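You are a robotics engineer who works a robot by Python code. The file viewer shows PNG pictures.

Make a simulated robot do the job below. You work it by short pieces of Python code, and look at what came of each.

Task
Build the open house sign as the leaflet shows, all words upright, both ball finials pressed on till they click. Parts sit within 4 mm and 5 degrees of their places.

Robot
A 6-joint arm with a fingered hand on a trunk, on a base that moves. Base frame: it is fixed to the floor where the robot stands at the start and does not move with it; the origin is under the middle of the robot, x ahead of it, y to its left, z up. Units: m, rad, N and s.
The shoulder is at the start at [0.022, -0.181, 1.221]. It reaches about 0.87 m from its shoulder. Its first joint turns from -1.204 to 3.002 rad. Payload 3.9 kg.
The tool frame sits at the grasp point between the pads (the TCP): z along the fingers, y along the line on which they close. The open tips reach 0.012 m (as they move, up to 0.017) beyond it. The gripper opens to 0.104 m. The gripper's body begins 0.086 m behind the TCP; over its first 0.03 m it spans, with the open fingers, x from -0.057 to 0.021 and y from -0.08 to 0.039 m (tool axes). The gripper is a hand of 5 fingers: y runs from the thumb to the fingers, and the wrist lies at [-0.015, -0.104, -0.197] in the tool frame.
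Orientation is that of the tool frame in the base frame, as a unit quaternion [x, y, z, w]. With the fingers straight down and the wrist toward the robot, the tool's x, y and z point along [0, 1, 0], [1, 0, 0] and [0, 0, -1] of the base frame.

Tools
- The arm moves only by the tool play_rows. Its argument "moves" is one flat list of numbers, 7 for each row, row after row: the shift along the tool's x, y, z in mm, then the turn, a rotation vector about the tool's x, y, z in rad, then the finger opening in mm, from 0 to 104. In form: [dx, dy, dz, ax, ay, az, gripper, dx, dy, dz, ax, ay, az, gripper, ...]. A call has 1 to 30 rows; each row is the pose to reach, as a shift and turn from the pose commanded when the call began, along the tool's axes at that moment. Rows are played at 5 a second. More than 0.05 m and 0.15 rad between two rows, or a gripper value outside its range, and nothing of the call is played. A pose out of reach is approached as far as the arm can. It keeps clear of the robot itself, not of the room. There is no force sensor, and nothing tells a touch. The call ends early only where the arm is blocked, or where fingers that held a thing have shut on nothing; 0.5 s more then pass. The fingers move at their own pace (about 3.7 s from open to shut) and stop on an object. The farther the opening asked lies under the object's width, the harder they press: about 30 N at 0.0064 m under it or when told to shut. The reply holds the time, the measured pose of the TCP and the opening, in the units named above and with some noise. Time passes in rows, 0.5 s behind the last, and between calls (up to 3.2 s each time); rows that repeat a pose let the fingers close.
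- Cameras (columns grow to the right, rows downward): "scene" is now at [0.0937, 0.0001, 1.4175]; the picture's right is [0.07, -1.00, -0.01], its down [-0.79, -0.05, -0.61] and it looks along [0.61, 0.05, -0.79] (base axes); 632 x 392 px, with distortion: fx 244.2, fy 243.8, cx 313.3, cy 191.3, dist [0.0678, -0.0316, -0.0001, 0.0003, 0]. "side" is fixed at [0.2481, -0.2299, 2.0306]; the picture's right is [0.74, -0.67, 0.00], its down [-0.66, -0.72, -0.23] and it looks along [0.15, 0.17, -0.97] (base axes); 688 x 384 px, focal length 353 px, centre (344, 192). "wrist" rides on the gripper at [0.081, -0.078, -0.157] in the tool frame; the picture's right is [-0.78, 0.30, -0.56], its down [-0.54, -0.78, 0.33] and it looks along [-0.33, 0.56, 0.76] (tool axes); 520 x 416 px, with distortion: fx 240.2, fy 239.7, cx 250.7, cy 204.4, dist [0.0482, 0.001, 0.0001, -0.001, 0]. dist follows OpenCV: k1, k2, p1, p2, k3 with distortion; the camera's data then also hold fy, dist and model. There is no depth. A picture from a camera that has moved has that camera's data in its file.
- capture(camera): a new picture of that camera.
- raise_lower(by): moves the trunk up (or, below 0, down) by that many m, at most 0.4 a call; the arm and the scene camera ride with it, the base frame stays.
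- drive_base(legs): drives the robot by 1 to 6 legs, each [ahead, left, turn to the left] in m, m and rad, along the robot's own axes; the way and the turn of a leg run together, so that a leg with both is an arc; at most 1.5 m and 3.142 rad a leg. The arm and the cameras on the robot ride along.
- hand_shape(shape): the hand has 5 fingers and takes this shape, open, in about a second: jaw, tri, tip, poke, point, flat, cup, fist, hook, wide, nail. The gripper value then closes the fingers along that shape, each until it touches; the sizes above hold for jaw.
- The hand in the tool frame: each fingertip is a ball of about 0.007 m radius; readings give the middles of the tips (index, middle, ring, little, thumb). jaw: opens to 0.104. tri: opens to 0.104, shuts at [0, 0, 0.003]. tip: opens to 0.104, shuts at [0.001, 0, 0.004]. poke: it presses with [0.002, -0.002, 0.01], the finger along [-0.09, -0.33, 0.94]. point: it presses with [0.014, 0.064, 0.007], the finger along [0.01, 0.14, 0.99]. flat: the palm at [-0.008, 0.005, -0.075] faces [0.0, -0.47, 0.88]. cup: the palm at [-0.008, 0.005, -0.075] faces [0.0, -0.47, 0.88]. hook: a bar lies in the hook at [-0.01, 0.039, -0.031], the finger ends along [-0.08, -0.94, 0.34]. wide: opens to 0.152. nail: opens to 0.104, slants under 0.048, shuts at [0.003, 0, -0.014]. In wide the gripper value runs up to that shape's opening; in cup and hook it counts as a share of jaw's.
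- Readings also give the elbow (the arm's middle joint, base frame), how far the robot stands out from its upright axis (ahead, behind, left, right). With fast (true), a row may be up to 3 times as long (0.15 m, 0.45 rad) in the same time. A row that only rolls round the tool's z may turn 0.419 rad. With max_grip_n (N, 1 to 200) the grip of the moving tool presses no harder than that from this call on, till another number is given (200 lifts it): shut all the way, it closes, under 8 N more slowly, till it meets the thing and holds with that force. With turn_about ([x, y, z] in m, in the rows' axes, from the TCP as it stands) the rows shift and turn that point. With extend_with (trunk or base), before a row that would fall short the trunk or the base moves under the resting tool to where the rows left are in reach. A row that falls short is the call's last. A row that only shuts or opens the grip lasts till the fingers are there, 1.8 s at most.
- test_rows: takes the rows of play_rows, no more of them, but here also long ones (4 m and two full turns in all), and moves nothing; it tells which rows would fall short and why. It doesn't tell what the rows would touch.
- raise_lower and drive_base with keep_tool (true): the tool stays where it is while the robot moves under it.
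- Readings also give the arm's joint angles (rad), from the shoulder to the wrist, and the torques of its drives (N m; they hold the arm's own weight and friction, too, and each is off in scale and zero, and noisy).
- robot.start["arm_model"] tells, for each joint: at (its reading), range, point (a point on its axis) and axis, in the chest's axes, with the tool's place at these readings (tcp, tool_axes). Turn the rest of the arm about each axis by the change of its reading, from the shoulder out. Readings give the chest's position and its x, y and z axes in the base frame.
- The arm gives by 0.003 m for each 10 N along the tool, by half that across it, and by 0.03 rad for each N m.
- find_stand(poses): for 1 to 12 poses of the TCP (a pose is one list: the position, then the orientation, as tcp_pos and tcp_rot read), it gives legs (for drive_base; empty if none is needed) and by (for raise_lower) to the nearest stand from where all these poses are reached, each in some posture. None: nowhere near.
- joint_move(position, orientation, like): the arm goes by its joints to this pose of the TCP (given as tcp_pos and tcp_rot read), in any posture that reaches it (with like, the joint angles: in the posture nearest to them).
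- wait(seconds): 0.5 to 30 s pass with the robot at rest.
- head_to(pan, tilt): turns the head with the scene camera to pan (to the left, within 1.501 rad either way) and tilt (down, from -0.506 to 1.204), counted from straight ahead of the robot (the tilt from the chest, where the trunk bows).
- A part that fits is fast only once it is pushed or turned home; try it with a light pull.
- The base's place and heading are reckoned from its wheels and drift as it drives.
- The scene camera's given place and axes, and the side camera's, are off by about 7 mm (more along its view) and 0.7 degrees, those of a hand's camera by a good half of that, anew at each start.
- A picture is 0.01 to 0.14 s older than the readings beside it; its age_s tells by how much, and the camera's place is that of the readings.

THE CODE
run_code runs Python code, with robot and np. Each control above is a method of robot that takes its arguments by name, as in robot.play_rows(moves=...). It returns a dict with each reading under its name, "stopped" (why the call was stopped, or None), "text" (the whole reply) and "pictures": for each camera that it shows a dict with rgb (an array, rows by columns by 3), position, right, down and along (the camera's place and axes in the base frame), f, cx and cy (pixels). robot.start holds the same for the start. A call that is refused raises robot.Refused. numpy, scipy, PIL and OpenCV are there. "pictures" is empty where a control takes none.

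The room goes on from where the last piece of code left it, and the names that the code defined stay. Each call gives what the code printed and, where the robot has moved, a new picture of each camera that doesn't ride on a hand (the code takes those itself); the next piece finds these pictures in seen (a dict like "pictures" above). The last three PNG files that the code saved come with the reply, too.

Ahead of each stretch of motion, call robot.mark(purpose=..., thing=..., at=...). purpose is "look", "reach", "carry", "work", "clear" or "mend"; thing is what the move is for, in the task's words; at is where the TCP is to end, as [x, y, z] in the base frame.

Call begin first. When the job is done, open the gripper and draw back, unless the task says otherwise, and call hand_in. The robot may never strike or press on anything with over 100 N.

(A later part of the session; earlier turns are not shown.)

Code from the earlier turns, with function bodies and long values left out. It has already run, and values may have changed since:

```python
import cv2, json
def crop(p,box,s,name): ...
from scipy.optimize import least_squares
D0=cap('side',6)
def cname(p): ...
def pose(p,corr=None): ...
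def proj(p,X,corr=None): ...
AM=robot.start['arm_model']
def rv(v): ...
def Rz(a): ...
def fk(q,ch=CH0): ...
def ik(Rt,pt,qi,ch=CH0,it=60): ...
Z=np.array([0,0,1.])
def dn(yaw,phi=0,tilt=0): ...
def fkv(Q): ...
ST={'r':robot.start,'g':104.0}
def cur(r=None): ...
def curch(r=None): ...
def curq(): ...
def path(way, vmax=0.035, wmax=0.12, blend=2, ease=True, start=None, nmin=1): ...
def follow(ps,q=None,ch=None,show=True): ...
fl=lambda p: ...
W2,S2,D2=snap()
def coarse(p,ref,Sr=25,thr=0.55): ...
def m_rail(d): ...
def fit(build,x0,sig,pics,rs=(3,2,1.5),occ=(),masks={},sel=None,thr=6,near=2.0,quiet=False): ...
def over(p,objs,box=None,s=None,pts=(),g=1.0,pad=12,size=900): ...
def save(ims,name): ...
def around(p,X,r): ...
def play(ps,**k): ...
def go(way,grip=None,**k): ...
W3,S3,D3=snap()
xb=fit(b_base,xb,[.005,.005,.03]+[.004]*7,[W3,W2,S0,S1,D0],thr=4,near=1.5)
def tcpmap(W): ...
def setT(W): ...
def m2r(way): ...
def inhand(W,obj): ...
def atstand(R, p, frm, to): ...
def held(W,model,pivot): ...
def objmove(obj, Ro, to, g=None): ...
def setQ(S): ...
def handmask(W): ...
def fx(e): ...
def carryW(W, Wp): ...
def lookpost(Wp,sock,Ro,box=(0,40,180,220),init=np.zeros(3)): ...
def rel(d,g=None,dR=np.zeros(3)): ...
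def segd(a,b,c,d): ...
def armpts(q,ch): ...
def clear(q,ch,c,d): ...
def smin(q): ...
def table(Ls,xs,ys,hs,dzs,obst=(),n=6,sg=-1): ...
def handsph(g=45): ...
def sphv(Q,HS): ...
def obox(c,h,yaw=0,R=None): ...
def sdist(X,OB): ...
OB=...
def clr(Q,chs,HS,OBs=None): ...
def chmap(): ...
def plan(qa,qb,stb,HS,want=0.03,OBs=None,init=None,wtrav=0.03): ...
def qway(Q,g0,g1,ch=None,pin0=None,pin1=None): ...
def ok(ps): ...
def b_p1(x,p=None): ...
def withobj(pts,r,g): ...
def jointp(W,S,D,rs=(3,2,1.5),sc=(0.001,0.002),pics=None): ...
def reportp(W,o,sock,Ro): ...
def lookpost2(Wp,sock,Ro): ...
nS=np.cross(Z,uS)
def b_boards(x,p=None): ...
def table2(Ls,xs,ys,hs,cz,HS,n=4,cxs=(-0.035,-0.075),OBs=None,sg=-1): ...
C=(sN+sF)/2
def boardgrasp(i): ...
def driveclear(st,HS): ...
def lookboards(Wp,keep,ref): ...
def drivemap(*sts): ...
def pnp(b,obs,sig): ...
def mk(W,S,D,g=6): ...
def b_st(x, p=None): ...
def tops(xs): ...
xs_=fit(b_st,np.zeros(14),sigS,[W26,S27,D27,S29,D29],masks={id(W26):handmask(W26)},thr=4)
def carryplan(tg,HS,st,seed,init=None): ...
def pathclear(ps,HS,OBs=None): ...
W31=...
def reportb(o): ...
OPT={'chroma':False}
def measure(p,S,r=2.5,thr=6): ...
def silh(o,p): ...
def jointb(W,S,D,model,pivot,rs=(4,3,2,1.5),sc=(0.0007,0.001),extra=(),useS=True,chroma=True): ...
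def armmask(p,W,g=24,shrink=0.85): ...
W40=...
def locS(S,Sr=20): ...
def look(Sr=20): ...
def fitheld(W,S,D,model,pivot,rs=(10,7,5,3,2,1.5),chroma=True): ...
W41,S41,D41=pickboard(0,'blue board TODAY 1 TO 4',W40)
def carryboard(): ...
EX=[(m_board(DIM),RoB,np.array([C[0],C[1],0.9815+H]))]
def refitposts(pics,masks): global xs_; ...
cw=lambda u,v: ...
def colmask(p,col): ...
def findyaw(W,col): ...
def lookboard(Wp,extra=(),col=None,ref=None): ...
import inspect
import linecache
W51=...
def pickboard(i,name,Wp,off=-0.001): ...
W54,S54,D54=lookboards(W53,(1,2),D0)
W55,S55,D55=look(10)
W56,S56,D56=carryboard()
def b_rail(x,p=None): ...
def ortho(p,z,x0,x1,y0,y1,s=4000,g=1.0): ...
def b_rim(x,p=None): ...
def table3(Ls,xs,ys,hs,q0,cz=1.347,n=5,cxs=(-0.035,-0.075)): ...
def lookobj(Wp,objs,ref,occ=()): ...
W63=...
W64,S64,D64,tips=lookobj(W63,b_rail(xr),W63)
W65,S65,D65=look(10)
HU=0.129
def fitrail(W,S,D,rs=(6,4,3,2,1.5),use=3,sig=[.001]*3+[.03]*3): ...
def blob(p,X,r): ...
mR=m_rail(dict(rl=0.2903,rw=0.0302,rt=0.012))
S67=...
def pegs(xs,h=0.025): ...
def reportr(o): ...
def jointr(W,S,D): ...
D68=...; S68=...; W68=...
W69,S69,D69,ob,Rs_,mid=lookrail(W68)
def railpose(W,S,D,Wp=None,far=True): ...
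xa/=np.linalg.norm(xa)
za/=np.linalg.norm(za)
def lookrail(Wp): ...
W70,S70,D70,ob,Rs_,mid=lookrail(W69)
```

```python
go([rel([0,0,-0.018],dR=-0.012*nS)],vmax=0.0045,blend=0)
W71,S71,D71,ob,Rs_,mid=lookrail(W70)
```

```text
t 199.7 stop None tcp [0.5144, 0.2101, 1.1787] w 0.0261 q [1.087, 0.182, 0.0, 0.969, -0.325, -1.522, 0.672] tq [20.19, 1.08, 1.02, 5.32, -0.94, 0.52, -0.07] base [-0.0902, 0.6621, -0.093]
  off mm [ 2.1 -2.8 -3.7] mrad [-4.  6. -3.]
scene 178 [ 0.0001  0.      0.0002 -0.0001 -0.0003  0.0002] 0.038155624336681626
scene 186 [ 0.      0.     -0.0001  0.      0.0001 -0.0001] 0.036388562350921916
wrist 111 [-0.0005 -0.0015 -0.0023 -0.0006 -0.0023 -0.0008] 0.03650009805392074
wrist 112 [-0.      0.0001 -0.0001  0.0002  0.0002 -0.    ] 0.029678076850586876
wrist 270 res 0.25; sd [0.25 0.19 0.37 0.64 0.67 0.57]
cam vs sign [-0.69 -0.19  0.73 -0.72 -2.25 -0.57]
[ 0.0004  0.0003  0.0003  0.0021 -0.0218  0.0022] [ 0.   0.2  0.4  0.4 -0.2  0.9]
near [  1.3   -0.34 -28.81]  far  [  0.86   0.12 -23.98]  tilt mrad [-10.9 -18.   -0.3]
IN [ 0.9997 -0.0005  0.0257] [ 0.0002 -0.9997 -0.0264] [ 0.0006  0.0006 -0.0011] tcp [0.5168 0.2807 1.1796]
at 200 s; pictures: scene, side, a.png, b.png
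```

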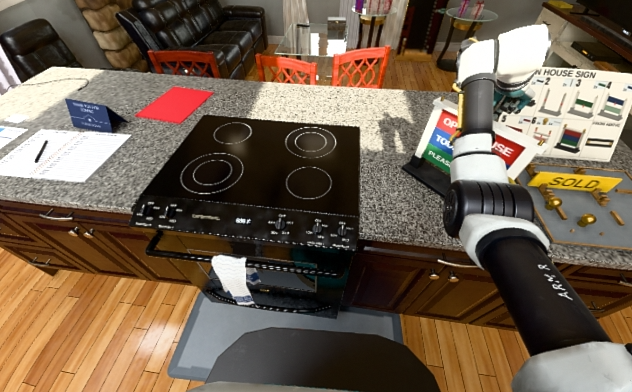

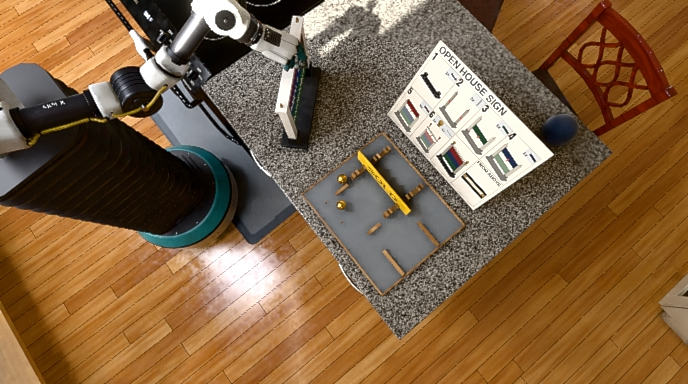

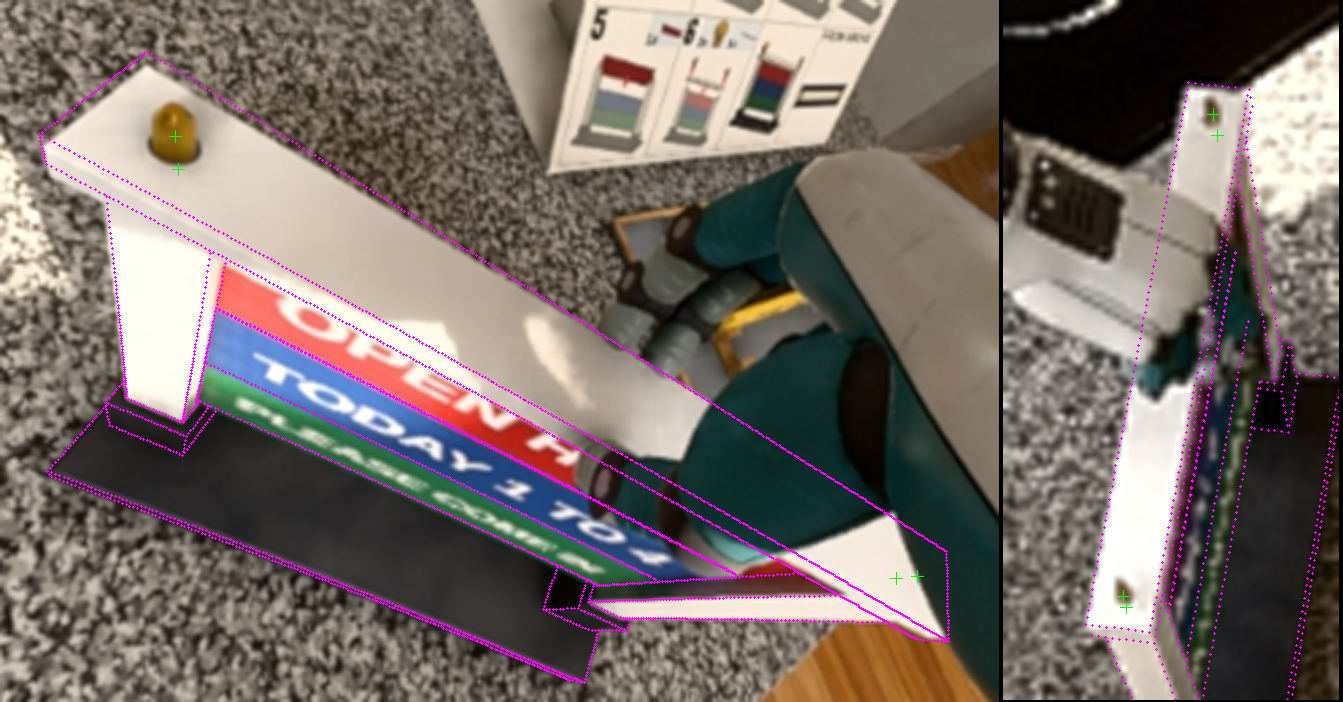

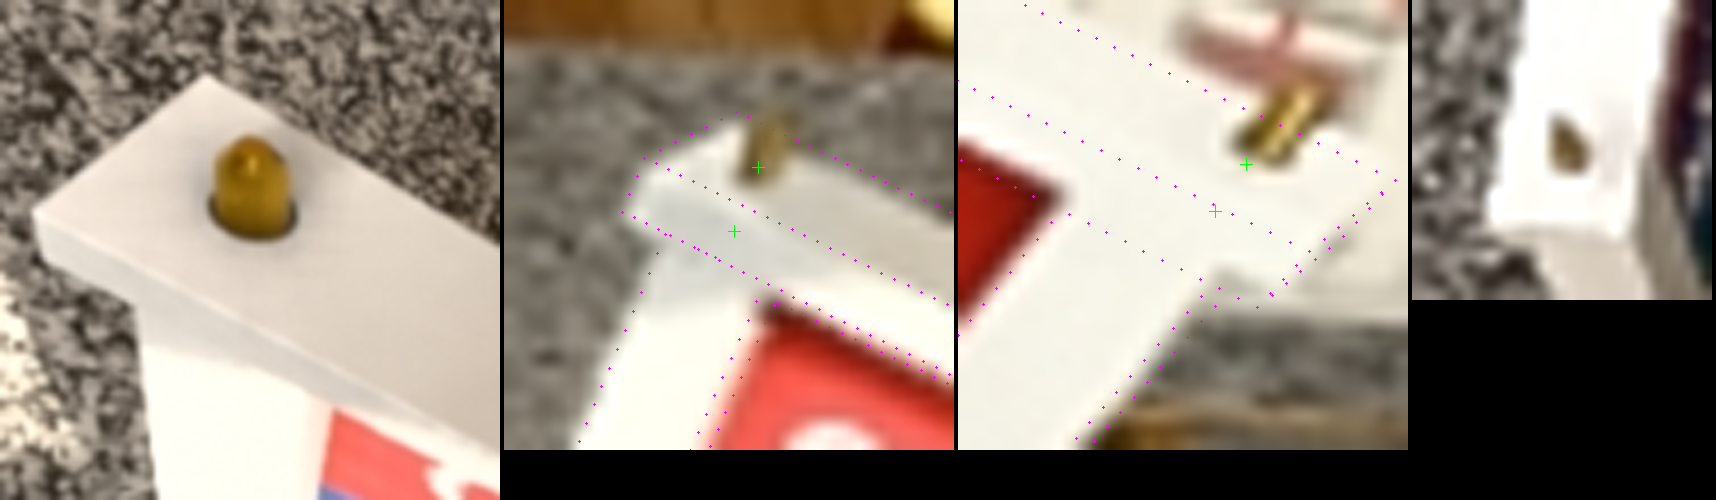

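```python
def circ(p,X,r,n=48):
    c=pose(p)[1];d=X-c;L=np.linalg.norm(d);d/=L;a=np.cross(d,Z);a/=np.linalg.norm(a);b=np.cross(d,a);th=np.linspace(0,2*np.pi,n,endpoint=False)
    return X-d*r*r/L+r*np.sqrt(1-(r/L)**2)*(np.cos(th)[:,None]*a+np.sin(th)[:,None]*b)
def balledges(p,X,r,rr,mask=None,n=48,thr=8):
    u=proj(p,circ(p,X,r,n));tg=np.roll(u,-1,0)-np.roll(u,1,0);nn=np.c_[tg[:,1],-tg[:,0]];nn/=np.linalg.norm(nn,axis=1)[:,None]
    S=np.c_[np.zeros((n,3)),u,nn];h,w=p['rgb'].shape[:2];ins=(u[:,0]>6)&(u[:,0]<w-6)&(u[:,1]>6)&(u[:,1]<h-6)
    OPT['chroma']=True;m,k=measure(p,S,rr,thr);OPT['chroma']=False;k&=ins
    if mask is not None: k&=mask[np.clip(u[:,1].astype(int),0,h-1),np.clip(u[:,0].astype(int),0,w-1)]==0
    return m,nn,k
def fitball(pics,X,r,sr=0.002,masks={},rs=(6,4,3,2),sx=0.01):
    x=np.r_[X,r];x0=x.copy()
    for rr in rs:
        obs=[(p,)+balledges(p,x[:3],x[3],rr if cname(p)=='wrist' else min(rr,2),masks.get(id(p)),48 if cname(p)=='wrist' else 16) for p in pics]
        f=lambda x:np.r_[(x-x0)/[sx,sx,sx,sr],np.concatenate([((proj(p,circ(p,x[:3],x[3],len(m)))-m)*nn).sum(1)[k] for p,m,nn,k in obs])/0.5]
        s=least_squares(f,x,loss='soft_l1' if rr>2.5 else 'cauchy',x_scale=0.001);x=s.x
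    print('ball',x,'res %.2f'%(np.median(np.abs(s.fun[4:]))*0.5),[int(o[3].sum()) for o in obs]);return x
def drawpts(p,box,P,size=380,g=1.0,objs=(),pts=()):
    h,w=p['rgb'].shape[:2];box=(max(0,box[0]),max(0,box[1]),min(w,box[2]),min(h,box[3]));s=size/max(box[2]-box[0],box[3]-box[1]);im=over(p,list(objs),box,s=s,g=g,pts=pts)
    for u in (proj(p,P)-box[:2])*s: cv2.circle(im,(int(u[0]),int(u[1])),1,(0,255,255),-1)
    return im
ring=lambda X,r,R=np.eye(3),n=36:X+r*np.c_[np.cos(np.arange(n)*2*np.pi/n),np.sin(np.arange(n)*2*np.pi/n),np.zeros(n)]@R.T
f1=fitball([W40,W41,W63,W64,W65,W2,W3,D56,S55],np.array([0.4408,-0.0063,0.9553]),0.0135)
f2=fitball([W51,W2,W3,D56,S55,S65,S67],np.array([0.3826,-0.0665,0.9554]),f1[3],0.0002)
def finpts(p,X,r,hb=0.031,rn=0.0085,R=np.eye(3)): return np.vstack([circ(p,X,r),ring(X-hb*R[:,2],rn,R)])
save([drawpts(p,around(p,f1[:3]-[0,0,0.01],rr),finpts(p,f1[:3],f1[3]),g=0.7) for p,rr in ((W2,45),(W3,45),(W64,50),(W51,20),(S67,14))],'a.png')
save([drawpts(p,around(p,f2[:3]-[0,0,0.01],rr),finpts(p,f2[:3],f2[3]),g=0.7) for p,rr in ((W2,45),(W3,45),(W51,20),(S55,14),(S67,14))],'b.png')
crop(W54,(280,35,335,90),12,'c.png')
```

```text
ball [ 0.4413 -0.007   0.9551  0.0149] res 0.26 [48, 48, 46, 40, 48, 48, 48, 16, 15]
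ball [ 0.3832 -0.0661  0.9544  0.0141] res 0.25 [48, 46, 48, 16, 15, 15, 14]
at 200 s; pictures: a.png, b.png, c.png
```

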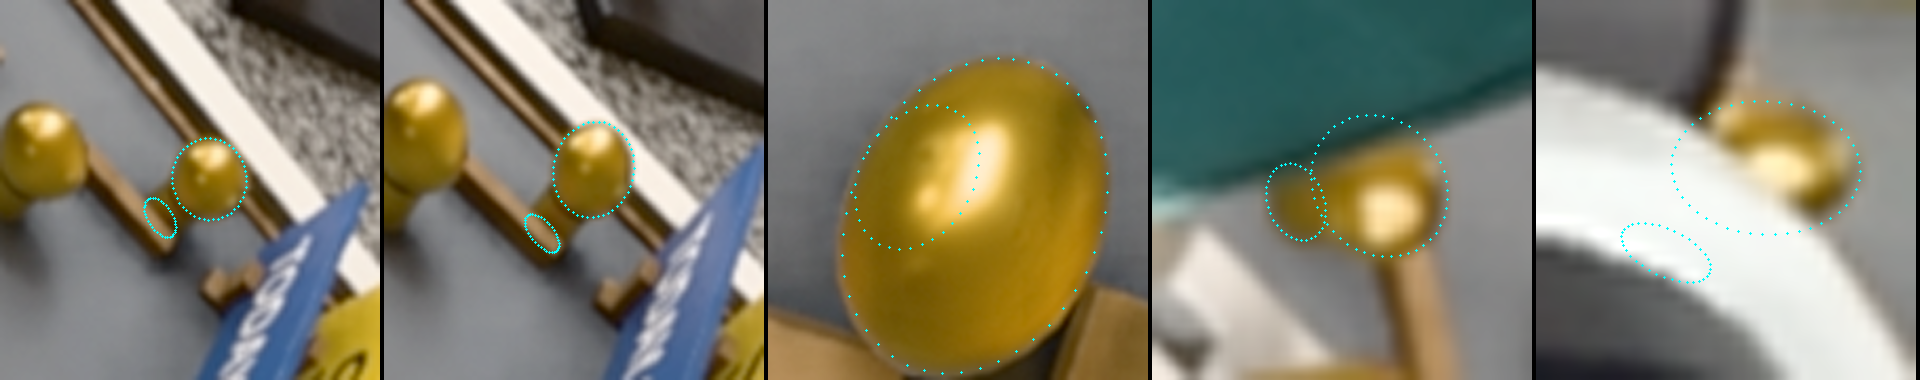

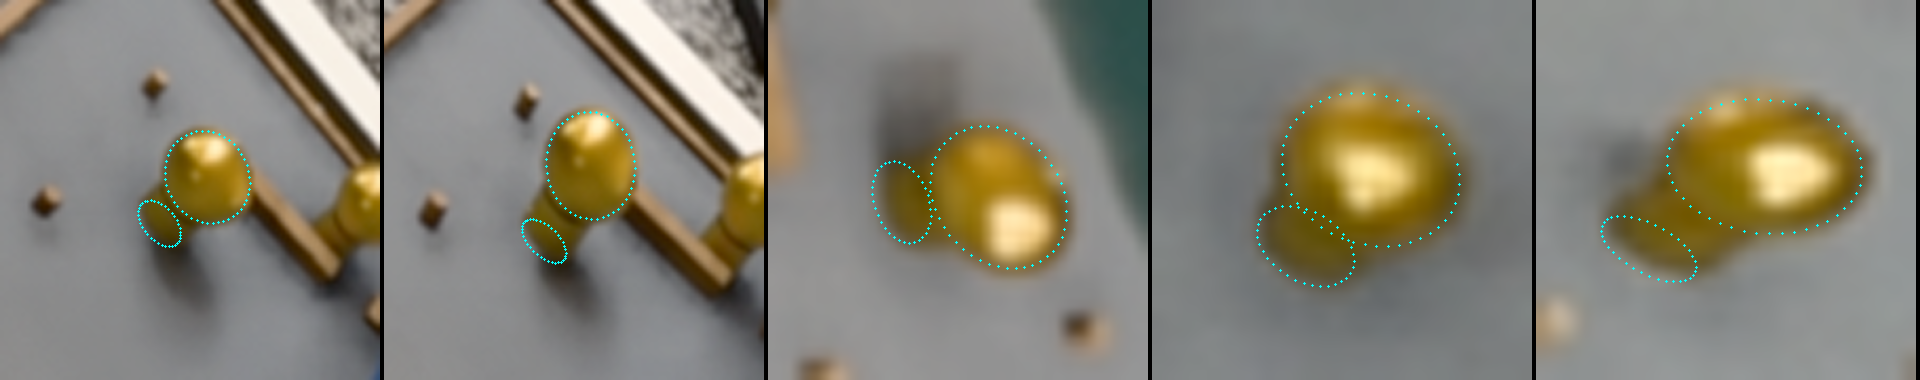

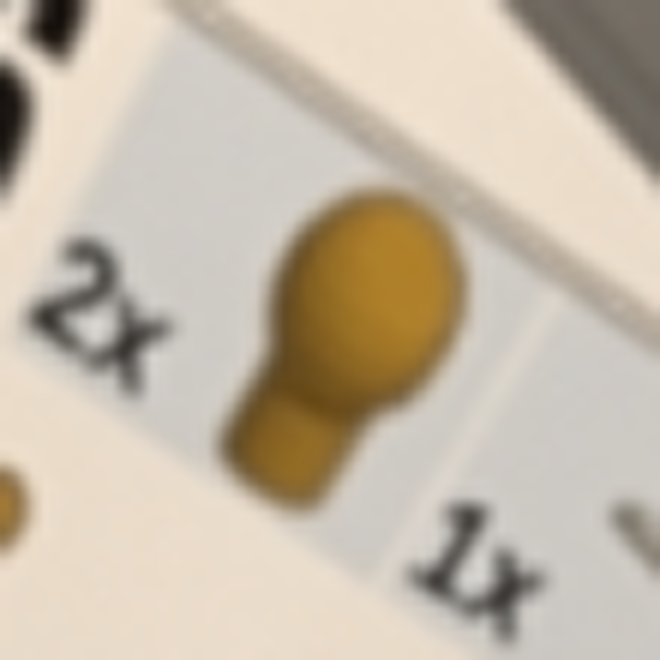

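```python
save([np.vstack([ortho(p,z,0.37,0.51,-0.06,0.03,3200,0.7) for z in (0.94,)]) for p in (W40,W41,W63,W65,W3,W51)],'a.png')
OB['rail']=obox([C[0],C[1],1.175],[.146,.016,.006],xb[2]);PN,PF=pegs(xs_,0.012)
q0=np.array([1.1,.3,0,1.05,-.2,-1.6,.5])
for nm,P,zs,yaws in (('f1',f1[:3],(0.003,0.05,0.15),(0,-0.3)),('f2',f2[:3],(0.003,0.05,0.15),(0,-0.4)),('PF',PF,(0.09,0.06,0.025),(-0.3,-0.6,-0.85)),('PN',PN,(0.09,0.06,0.025),(-0.3,-0.6,-0.85))):
    for yw in yaws:
        print(nm,yw);table3([(dn(yw,-0.1,-0.12),P+[0,0,z]) for z in zs],np.arange(-0.3,-0.01,0.02),np.arange(0.1,0.95,0.03),[0,0.1],q0,n=2)
```

```text
f1 0
Traceback (most recent call last):
  File "code124", line 6, in <module>
    print(nm,yw);table3([(dn(yw,-0.1,-0.12),P+[0,0,z]) for z in zs],np.arange(-0.3,-0.01,0.02),np.arange(0.1,0.95,0.03),[0,0.1],q0,n=2)
                 ~~~~~~^^^^^^^^^^^^^^^^^^^^^^^^^^^^^^^^^^^^^^^^^^^^^^^^^^^^^^^^^^^^^^^^^^^^^^^^^^^^^^^^^^^^^^^^^^^^^^^^^^^^^^^^^^^^^^^^
  File "code105", line 10, in table3
    Q,e=ikv(np.array([c[0].T@R for c in chs]),np.array([c[0].T@(np.array(p)-c[1]) for c in chs]),Q,25)
        ~~~^^^^^^^^^^^^^^^^^^^^^^^^^^^^^^^^^^^^^^^^^^^^^^^^^^^^^^^^^^^^^^^^^^^^^^^^^^^^^^^^^^^^^^^^^^^
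  File "code12", line 13, in ikv
    R,p,pts,axs=fkv(Q);E=Rt@R.transpose(0,2,1)
                ~~~^^^
  File "code12", line 7, in fkv
    pts.append(R@PN[i]+t);axs.append(R@AX[i]);a=(Q[:,i]-q0[i])[:,None,None]
               ~^~~~~~
ValueError: matmul: Input operand 1 does not have enough dimensions (has 0, gufunc core with signature (n?,k),(k,m?)->(n?,m?) requires 1)
at 200 s; pictures: a.png
```

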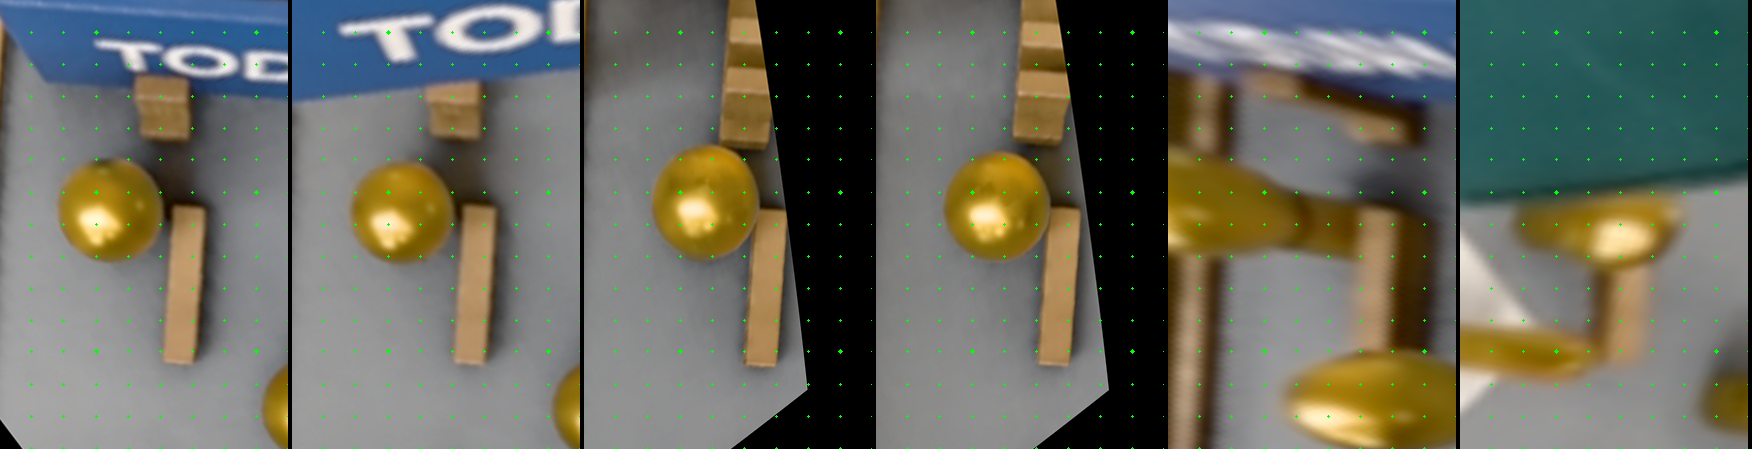

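```python
import re
ks=sorted([k for k in linecache.cache if k.startswith('code') and k[4:].isdigit()],key=lambda k:int(k[4:]))
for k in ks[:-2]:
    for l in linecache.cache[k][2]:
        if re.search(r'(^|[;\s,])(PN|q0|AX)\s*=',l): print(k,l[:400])
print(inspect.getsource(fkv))
# which globals do my helpers rely on, and did I assign any of them lately?
import types,ast
used=set()
def names(c):
    s=set(c.co_names)
    for k in c.co_consts:
        if isinstance(k,types.CodeType): s|=names(k)
    return s
for n,f in list(globals().items()):
    if isinstance(f,types.FunctionType) and f.__code__.co_filename.startswith('code') and int(f.__code__.co_filename[4:])<86: used|={(u,n) for u in names(f.__code__)}
new=set()
for k in ks:
    if int(k[4:])>=86:
        for st_ in ast.parse(''.join(linecache.cache[k][2])).body:
            if isinstance(st_,ast.FunctionDef): new.add(st_.name)
            else: new|={a.id for a in ast.walk(st_) if isinstance(a,ast.Name) and isinstance(a.ctx,ast.Store)}
print(sorted(u for u in used if u[0] in new))
```

```text
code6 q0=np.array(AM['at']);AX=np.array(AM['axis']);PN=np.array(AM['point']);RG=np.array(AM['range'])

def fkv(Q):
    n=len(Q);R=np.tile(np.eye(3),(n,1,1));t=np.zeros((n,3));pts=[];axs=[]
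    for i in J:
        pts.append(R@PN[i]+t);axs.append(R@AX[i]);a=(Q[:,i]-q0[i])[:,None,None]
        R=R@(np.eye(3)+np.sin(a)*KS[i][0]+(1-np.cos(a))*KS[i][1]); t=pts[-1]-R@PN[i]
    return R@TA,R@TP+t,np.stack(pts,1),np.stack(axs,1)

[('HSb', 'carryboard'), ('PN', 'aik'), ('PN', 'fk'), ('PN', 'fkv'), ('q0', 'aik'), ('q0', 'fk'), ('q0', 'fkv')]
at 200 s; pictures: none, as the robot has not moved
```

```python
q0=np.array(AM['at']);PN=np.array(AM['point']);print(fk(curq(),curch())[1]-cur()[1])
pegN,pegF=pegs(xs_,0.012);qseed=np.array([1.1,.3,0,1.05,-.2,-1.6,.5])
for nm,P_,zs,yaws in (('f1',f1[:3],(0.003,0.05,0.15),(0,-0.3)),('f2',f2[:3],(0.003,0.05,0.15),(0,-0.4)),('PF',pegF,(0.09,0.06,0.025),(-0.3,-0.6,-0.85)),('PN',pegN,(0.09,0.06,0.025),(-0.3,-0.6,-0.85))):
    for yw in yaws:
        print(nm,yw);table3([(dn(yw,-0.1,-0.12),P_+[0,0,z]) for z in zs],np.arange(-0.3,-0.01,0.02),np.arange(0.1,0.95,0.03),[0,0.1],qseed,n=2)
```

```text
[-0.0002  0.0036  0.0029]
f1 0
  0.56 [-0.12  0.43  0.  ] m0.59 s0.094| m0.57 s0.101| [ 0.37  0.48  0.    1.45  0.43 -1.06 -0.09]
  0.55 [-0.16  0.4   0.1 ] m0.61 s0.092| m0.59 s0.098| [ 0.38  0.51  0.    1.41  0.39 -1.04 -0.01]
f1 -0.3
  0.56 [-0.16  0.43  0.1 ] m0.57 s0.096| m0.56 s0.099| [ 0.41  0.47  0.    1.33  0.13 -1.06  0.3 ]
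  0.56 [-0.12  0.49  0.  ] m0.61 s0.095| m0.58 s0.093| [ 0.43  0.5   0.    1.31  0.24 -1.02  0.18]
f2 0
  0.56 [-0.18  0.37  0.  ] m0.59 s0.095| m0.56 s0.100| [ 0.38  0.48  0.    1.44  0.43 -1.06 -0.1 ]
  0.56 [-0.22  0.34  0.1 ] m0.61 s0.093| m0.59 s0.097| [ 0.38  0.51  0.    1.4   0.39 -1.04 -0.01]
f2 -0.4
  0.55 [-0.16  0.43  0.  ] m0.56 s0.092| m0.58 s0.102| [ 0.36  0.5   0.    1.39  0.15 -1.07  0.32]
  0.55 [-0.18  0.43  0.  ] m0.59 s0.099| m0.55 s0.094| [ 0.44  0.46  0.    1.29  0.12 -1.04  0.29]
PF -0.3
  0.39 [-0.06  0.73  0.1 ] m0.39 s0.095| m0.40 s0.072| [ 1.16  0.29  0.    1.18 -0.07 -1.61  0.1 ]
  0.39 [-0.02  0.85  0.1 ] m0.41 s0.080| m0.47 s0.065| [ 1.12  0.57  0.    1.2   0.19 -1.59  0.02]
PF -0.6
  0.38 [-0.02  0.85  0.1 ] m0.40 s0.084| m0.38 s0.063| [ 1.15  0.48  0.    1.12 -0.1  -1.61  0.24]
  0.36 [-0.04  0.79  0.1 ] m0.38 s0.090| m0.36 s0.066| [ 1.17  0.35  0.    1.12 -0.22 -1.62  0.29]
PF -0.85
  0.30 [-0.02  0.79  0.1 ] m0.30 s0.093| m0.37 s0.069| [ 1.17  0.31  0.    1.11 -0.41 -1.71  0.48]
  0.30 [-0.02  0.82  0.1 ] m0.34 s0.087| m0.30 s0.061| [ 1.18  0.36  0.    1.06 -0.36 -1.66  0.46]
PN -0.3
  0.41 [-0.26  0.58  0.1 ] m0.41 s0.092| m0.41 s0.068| [ 1.17  0.32  0.    1.16 -0.05 -1.6   0.09]
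  0.41 [-0.22  0.64  0.  ] m0.41 s0.092| m0.43 s0.069| [ 1.17  0.34  0.    1.18  0.03 -1.6   0.02]
PN -0.6
  0.39 [-0.16  0.76  0.  ] m0.41 s0.081| m0.43 s0.065| [ 1.13  0.54  0.    1.16  0.02 -1.6   0.16]
  0.38 [-0.14  0.79  0.  ] m0.41 s0.076| m0.45 s0.063| [ 1.1   0.63  0.    1.18  0.11 -1.59  0.14]
PN -0.85
  0.37 [-0.08  0.85  0.  ] m0.37 s0.068| m0.50 s0.064| [ 1.03  0.76  0.    1.22  0.09 -1.64  0.31]
  0.35 [-0.06  0.88  0.  ] m0.40 s0.060| m0.49 s0.059| [ 1.01  0.84  0.    1.19  0.16 -1.6   0.29]
at 200 s; pictures: none, as the robot has not moved
```

```python
BC=np.array([0,0.001,0.0032])
def fingrasp(c,yw): R=dn(yw,-0.08,-0.09);return R,np.array(c)-R@BC
Rf,pf=fingrasp(f1[:3],-0.3);stF1=(-0.10,0.42,0.04)
cha,sta=chmap();setT(W71);R,t=tcpmap(W71)
Rm=dn(-0.55,-0.03,-0.08);pm=np.array([0.515,0.27,1.24])
g_=ST['g'];ST['g']=38
ps=[rel([0,0,0],38)]+path(m2r([(R,t+[0,0,0.028],38),(Rm,pm,38)]),start=ST['cmd'],vmax=0.018,wmax=0.12,blend=2);ST['g']=g_
c=pathclear(ps[3:],handsph(38));q=follow(ps,show=False)
chs=[atstand(*cha,sta,sta+(np.array(stF1)-sta)*f) for f in np.linspace(0,1,16)];cd=clr(np.tile(q,(16,1)),chs,handsph(38)).min(1);print(cd.round(3))
Rm2,pm2=atstand(Rm,pm,sta,stF1);print(pm2)
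g_=ST['g'];ST['g']=38;ps2=path([(Rf,pf+[0,0,0.08],38),(Rf,pf+[0,0,0.035],38)],start=(Rm2,pm2),vmax=0.03,wmax=0.12);ST['g']=g_
for cx in (-0.035,-0.075):
    ch=(Rz(stF1[2]),Rz(stF1[2])@[cx,-0.01,1.347]+[stF1[0],stF1[1],0]);Q=[];qq=q
    for R_,p_,g in ps2: qq=ik(R_,p_,qq,ch)[0];Q.append(qq)
    c2=clr(np.array(Q),[ch]*len(Q),handsph(38)).min(1);print(np.array(Q).round(2)[::3],c2.round(3))
if ok(ps) and c>0.005 and cd.min()>0.028 and c2[:-2].min()>0.03:
    robot.mark(purpose='clear',thing='top rail',at=fl(ps[-1][1]))
    play(ps);W72,S72,D72=look(10);carryW(W72,W71);coarse(W72,W31,10)
    if driveclear(stF1,handsph(38))>0.025:
        robot.mark(purpose='reach',thing='first ball finial',at=fl(m2r([(Rf,pf,0)])[0][1]))
        drivemap(stF1);W73,S73,D73=look(22);coarse(W73,D0,12);print(chmap()[1]);crop(W72,(0,0,520,416),2,'a.png');crop(W73,(0,0,520,416),2,'b.png')
```

```text
tcp in map [0.5168 0.2807 1.1796] cmd-map mm [ -4.5 -67.8   2.8] mrad [  1.7  -8.3 -84.2]
path clear [0.025 0.035 0.043 0.048] marg 0.45 [ 1.15  0.25  0.    1.07 -0.14 -1.56  0.29]
rows 7 max err 0.0001 min margin 0.45 max dq 0.12 [ 1.15  0.25  0.    1.07 -0.14 -1.56  0.29]
[0.048 0.048 0.048 0.048 0.051 0.056 0.064 0.072 0.082 0.093 0.102 0.101 0.097 0.095 0.094 0.095]
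[0.555  0.0421 1.24  ]
[[ 1.07  0.24  0.    1.24 -0.14 -1.64  0.29]
 [ 0.8   0.34  0.    1.49  0.   -1.62  0.28]
 [ 0.51  0.46  0.    1.66  0.16 -1.5   0.32]
 [ 0.31  0.51  0.    1.67  0.2  -1.3   0.34]] [0.081 0.082 0.087 0.086 0.072 0.053 0.042 0.038 0.043 0.02  0.007]
[[ 1.2   0.21  0.    0.96 -0.18 -1.49  0.3 ]
 [ 0.92  0.29  0.    1.26 -0.05 -1.51  0.26]
 [ 0.64  0.39  0.    1.46  0.09 -1.43  0.25]
 [ 0.46  0.43  0.    1.48  0.14 -1.26  0.26]] [0.107 0.103 0.097 0.091 0.072 0.053 0.042 0.038 0.043 0.02  0.007]
7 every row is in reach
t 202.1 stop None tcp [0.5117, 0.2001, 1.24] w 0.0395 q [1.154, 0.241, 0.0, 1.058, -0.155, -1.546, 0.295] tq [20.39, 2.16, 0.94, 6.29, -0.86, 0.71, -0.03] base [-0.0902, 0.6621, -0.093]
  off mm [ 2.6 -2.2 -2.8] mrad [ 1.  2. -1.]
scene 202 [-0.0001 -0.      0.0001 -0.0001 -0.0002  0.0002] 0.03618615261473224
scene 202 [ 0.     -0.     -0.0001  0.0001  0.      0.    ] 0.033629691328613376
wrist 117 [ 0.0002 -0.0011  0.0022 -0.0012  0.0003  0.0005] 0.02587010281560964
drive clear [0.047 0.047 0.047 0.048 0.05  0.056 0.064 0.073 0.083 0.094 0.103 0.1   0.096 0.094 0.093 0.094]
t 204.9 stop None tcp [0.5313, -0.0282, 1.2389] w 0.0395 q [1.157, 0.199, 0.0, 1.063, -0.206, -1.557, 0.302] tq [21.48, 1.02, 1.04, 5.98, -1.03, 0.68, -0.04] base [-0.0891, 0.4097, -0.044]
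chest [-0.1433, 0.3982, 1.3483]
scene 211 [ 0.0001 -0.006  -0.     -0.0002 -0.0027 -0.0025] 0.03296206635728538
scene 215 [ 0.0001 -0.0002  0.0002 -0.0002 -0.0002 -0.    ] 0.031932688863321346
wrist 76 [-0.0023  0.0003 -0.      0.0017 -0.0007  0.    ] 0.04821185441021214
[-0.0987  0.4204  0.0461]
at 205 s; pictures: scene, side, a.png, b.png
```

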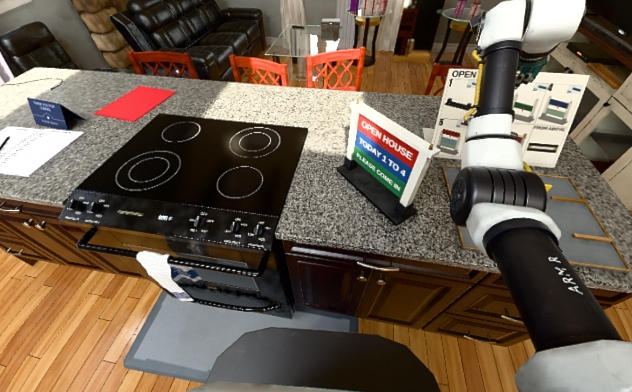

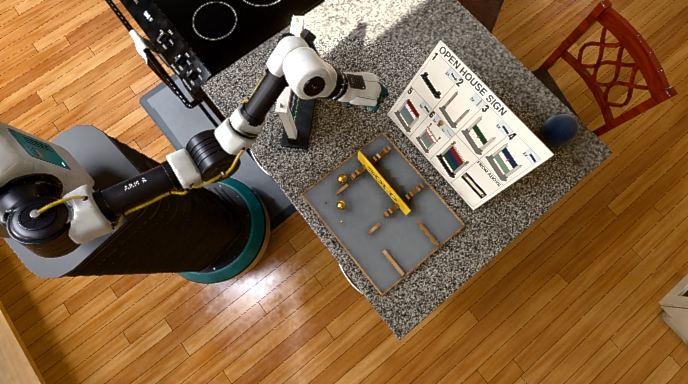

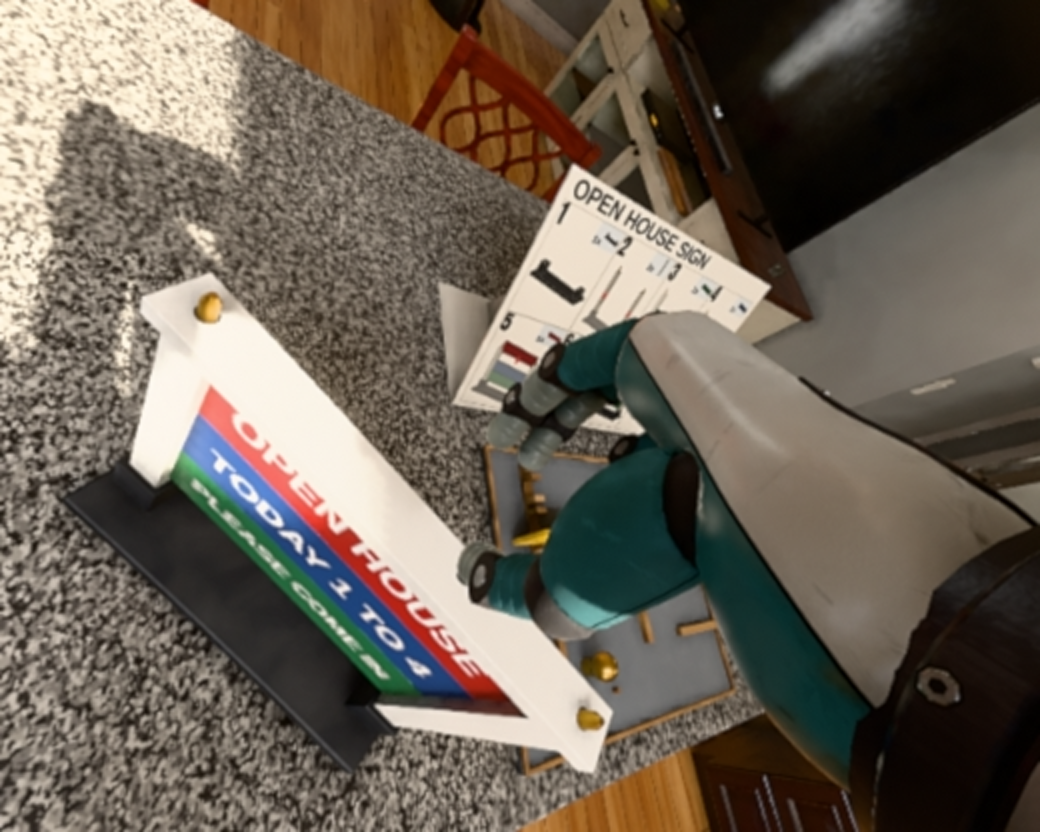

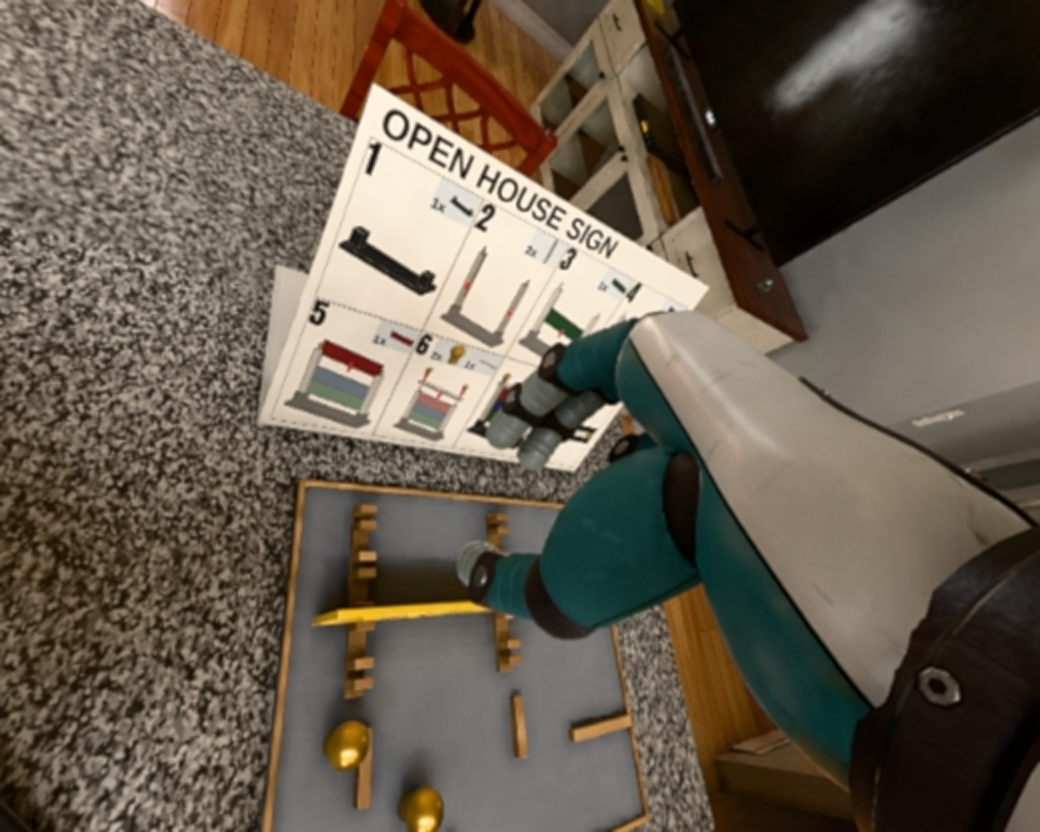

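```python
Rf,pf=fingrasp(f1[:3],-0.12);setT(W73)
OBf={k:v for k,v in OB.items() if k!='fin'}
ps=path(m2r([(dn(-0.25,-0.06,-0.09),[0.49,-0.01,1.15],38),(Rf,pf+[0,0,0.07],38),(Rf,pf+[0,0,0.028],38)]),start=ST['cmd'],vmax=0.03,wmax=0.12,blend=3)
c=pathclear(ps+m2r([(Rf,pf,38)]),handsph(38),OBf)
def lookball(Wp,f,ref):
    W,S,D=look(10);carryW(W,Wp);Rp=W['fit'];coarse(W,ref,8)
    x=fitball([W],f[:3],0.01495,0.00005,{id(W):handmask(W)},rs=(8,5,3,2),sx=0.002);R,t=tcpmap(W)
    print('ball in tool (this picture)',(R.T@(x[:3]-t)*1000).round(1),'(map)',(R.T@(f[:3]-t)*1000).round(1));setT(W)
    tips=np.array(ST['r']['fingertips'])[[0,1,4]]@R.T+t;print('tips rel ball',((tips-x[:3])*1000).round(1),np.linalg.norm(tips-x[:3],axis=1))
    save([over(W,[],(0,0,520,416),s=1.6),drawpts(W,around(W,x[:3]-[0,0,0.008],45),finpts(W,x[:3],x[3],0.033,0.009),size=666,g=0.7,pts=tips)],'a.png');return W,S,D,x
if c>0.02 and ok(ps+m2r([(Rf,pf,38)])):
    play(ps);W74,S74,D74,x=lookball(W73,f1,W73)
```

```text
tcp in map [0.5567 0.0397 1.238 ] cmd-map mm [-25.4 -67.9   0.9] mrad [ -0.1  -1.3 -90.4]
path clear [0.093 0.096 0.108 0.116 0.099 0.084 0.072 0.061 0.059 0.053 0.049 0.042 0.027] marg 0.43 [ 0.31  0.49  0.    1.51  0.31 -1.12  0.12]
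13 every row is in reach
t 208.3 stop None tcp [0.411, -0.0605, 0.9876] w 0.0395 q [0.335, 0.501, 0.0, 1.583, 0.309, -1.218, 0.126] tq [13.09, 7.61, 1.01, 6.51, -1.09, 0.68, -0.03] base [-0.0891, 0.41, -0.044]
  off mm [-0.3  3.3  0.6] mrad [-3.  5.  6.]
scene 230 [-0.      0.0003 -0.0001 -0.0003 -0.0002  0.0002] 0.03029748228030371
scene 217 [ 0.0001  0.      0.     -0.0001  0.     -0.    ] 0.03155092801995352
wrist 17 [ 0.0002 -0.001  -0.0004 -0.001   0.0011  0.0007] 0.0209318626518145
ball [ 0.4415 -0.0065  0.9547  0.0149] res 0.16 [29]
ball in tool (this picture) [ 0.1 -1.9 33.7] (map) [-0.5 -2.  33.3]
tcp in map [ 0.4408 -0.0037  0.9883] cmd-map mm [-29.5 -60.1  -1.4] mrad [  3.2  -4.7 -95.1]
tips rel ball [[ 26.9   7.9  30.8]
 [ 24.6  -9.8  33.2]
 [-26.8   4.9  28.3]] [0.0417 0.0425 0.0393]
at 208 s; pictures: scene, side, a.png
```

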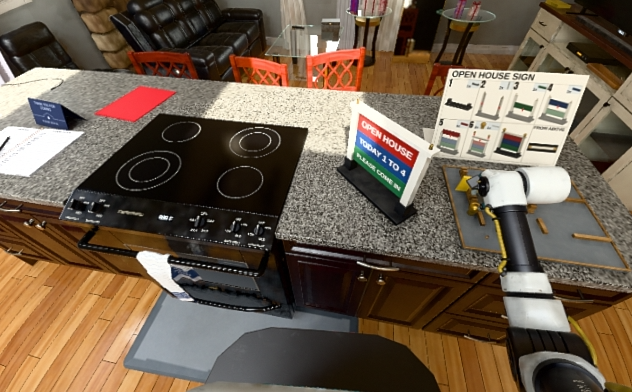

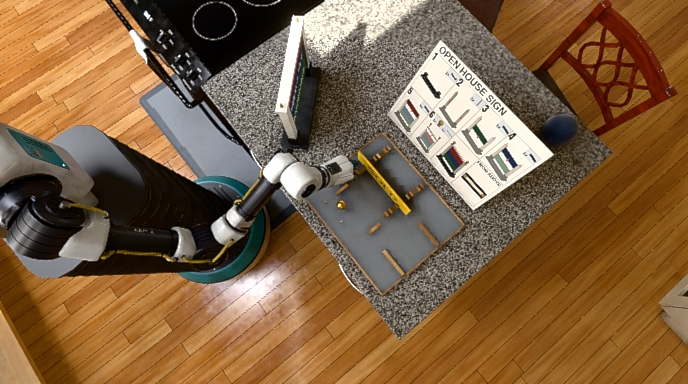

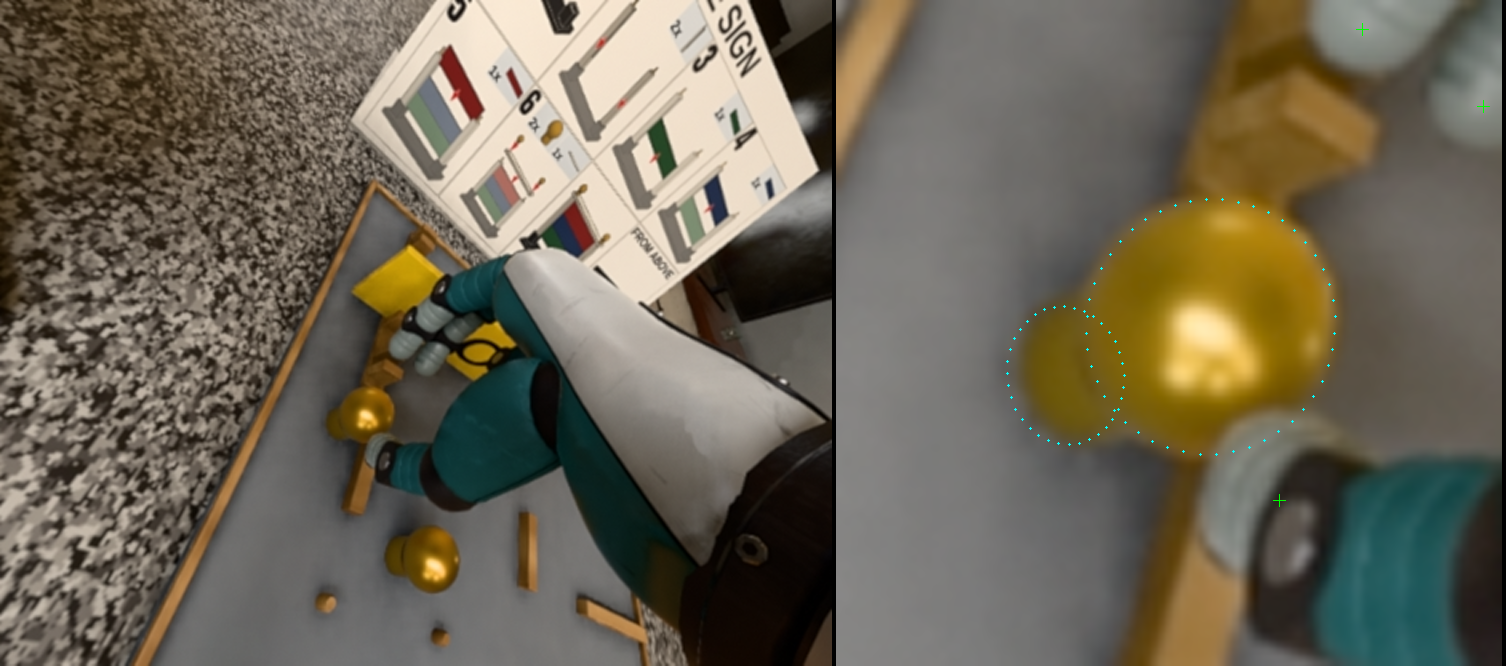

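```python
f1[:3]=(f1[:3]+x[:3])/2;Rf,pf=fingrasp(f1[:3],-0.12)
go(m2r([(Rf,pf+[0,0.001,0.016],38),(Rf,pf+[0,0.001,0],38)]),vmax=0.009)
W75,S75,D75,x=lookball(W74,f1,W74)
```

```text
t 209.6 stop None tcp [0.4093, -0.0625, 0.9587] w 0.0395 q [0.309, 0.48, 0.0, 1.527, 0.295, -1.138, 0.12] tq [12.94, 7.77, 0.99, 6.17, -1.11, 0.84, -0.05] base [-0.0891, 0.41, -0.044]
  off mm [-1.3  2.8  2.1] mrad [-2.  7.  9.]
scene 228 [-0.0001  0.      0.     -0.0003 -0.0002  0.0002] 0.029424301418799814
scene 214 [ 0.0001  0.     -0.     -0.0001  0.     -0.    ] 0.031538939372211416
wrist 14 [ 0.      0.0007 -0.0014 -0.0009 -0.0009 -0.0011] 0.017681173703845046
ball [ 0.4422 -0.0068  0.9538  0.0149] res 0.15 [24]
ball in tool (this picture) [-1.4  2.4  5.2] (map) [-1.6  1.7  4. ]
tcp in map [ 0.4396 -0.0046  0.9587] cmd-map mm [-28.9 -60.7  -2. ] mrad [  2.3  -5.1 -94.9]
tips rel ball [[ 24.9   7.2   2.2]
 [ 22.6 -10.6   4.5]
 [-28.8   4.4  -0.5]] [0.026  0.0254 0.0291]
at 210 s; pictures: scene, side, a.png
```

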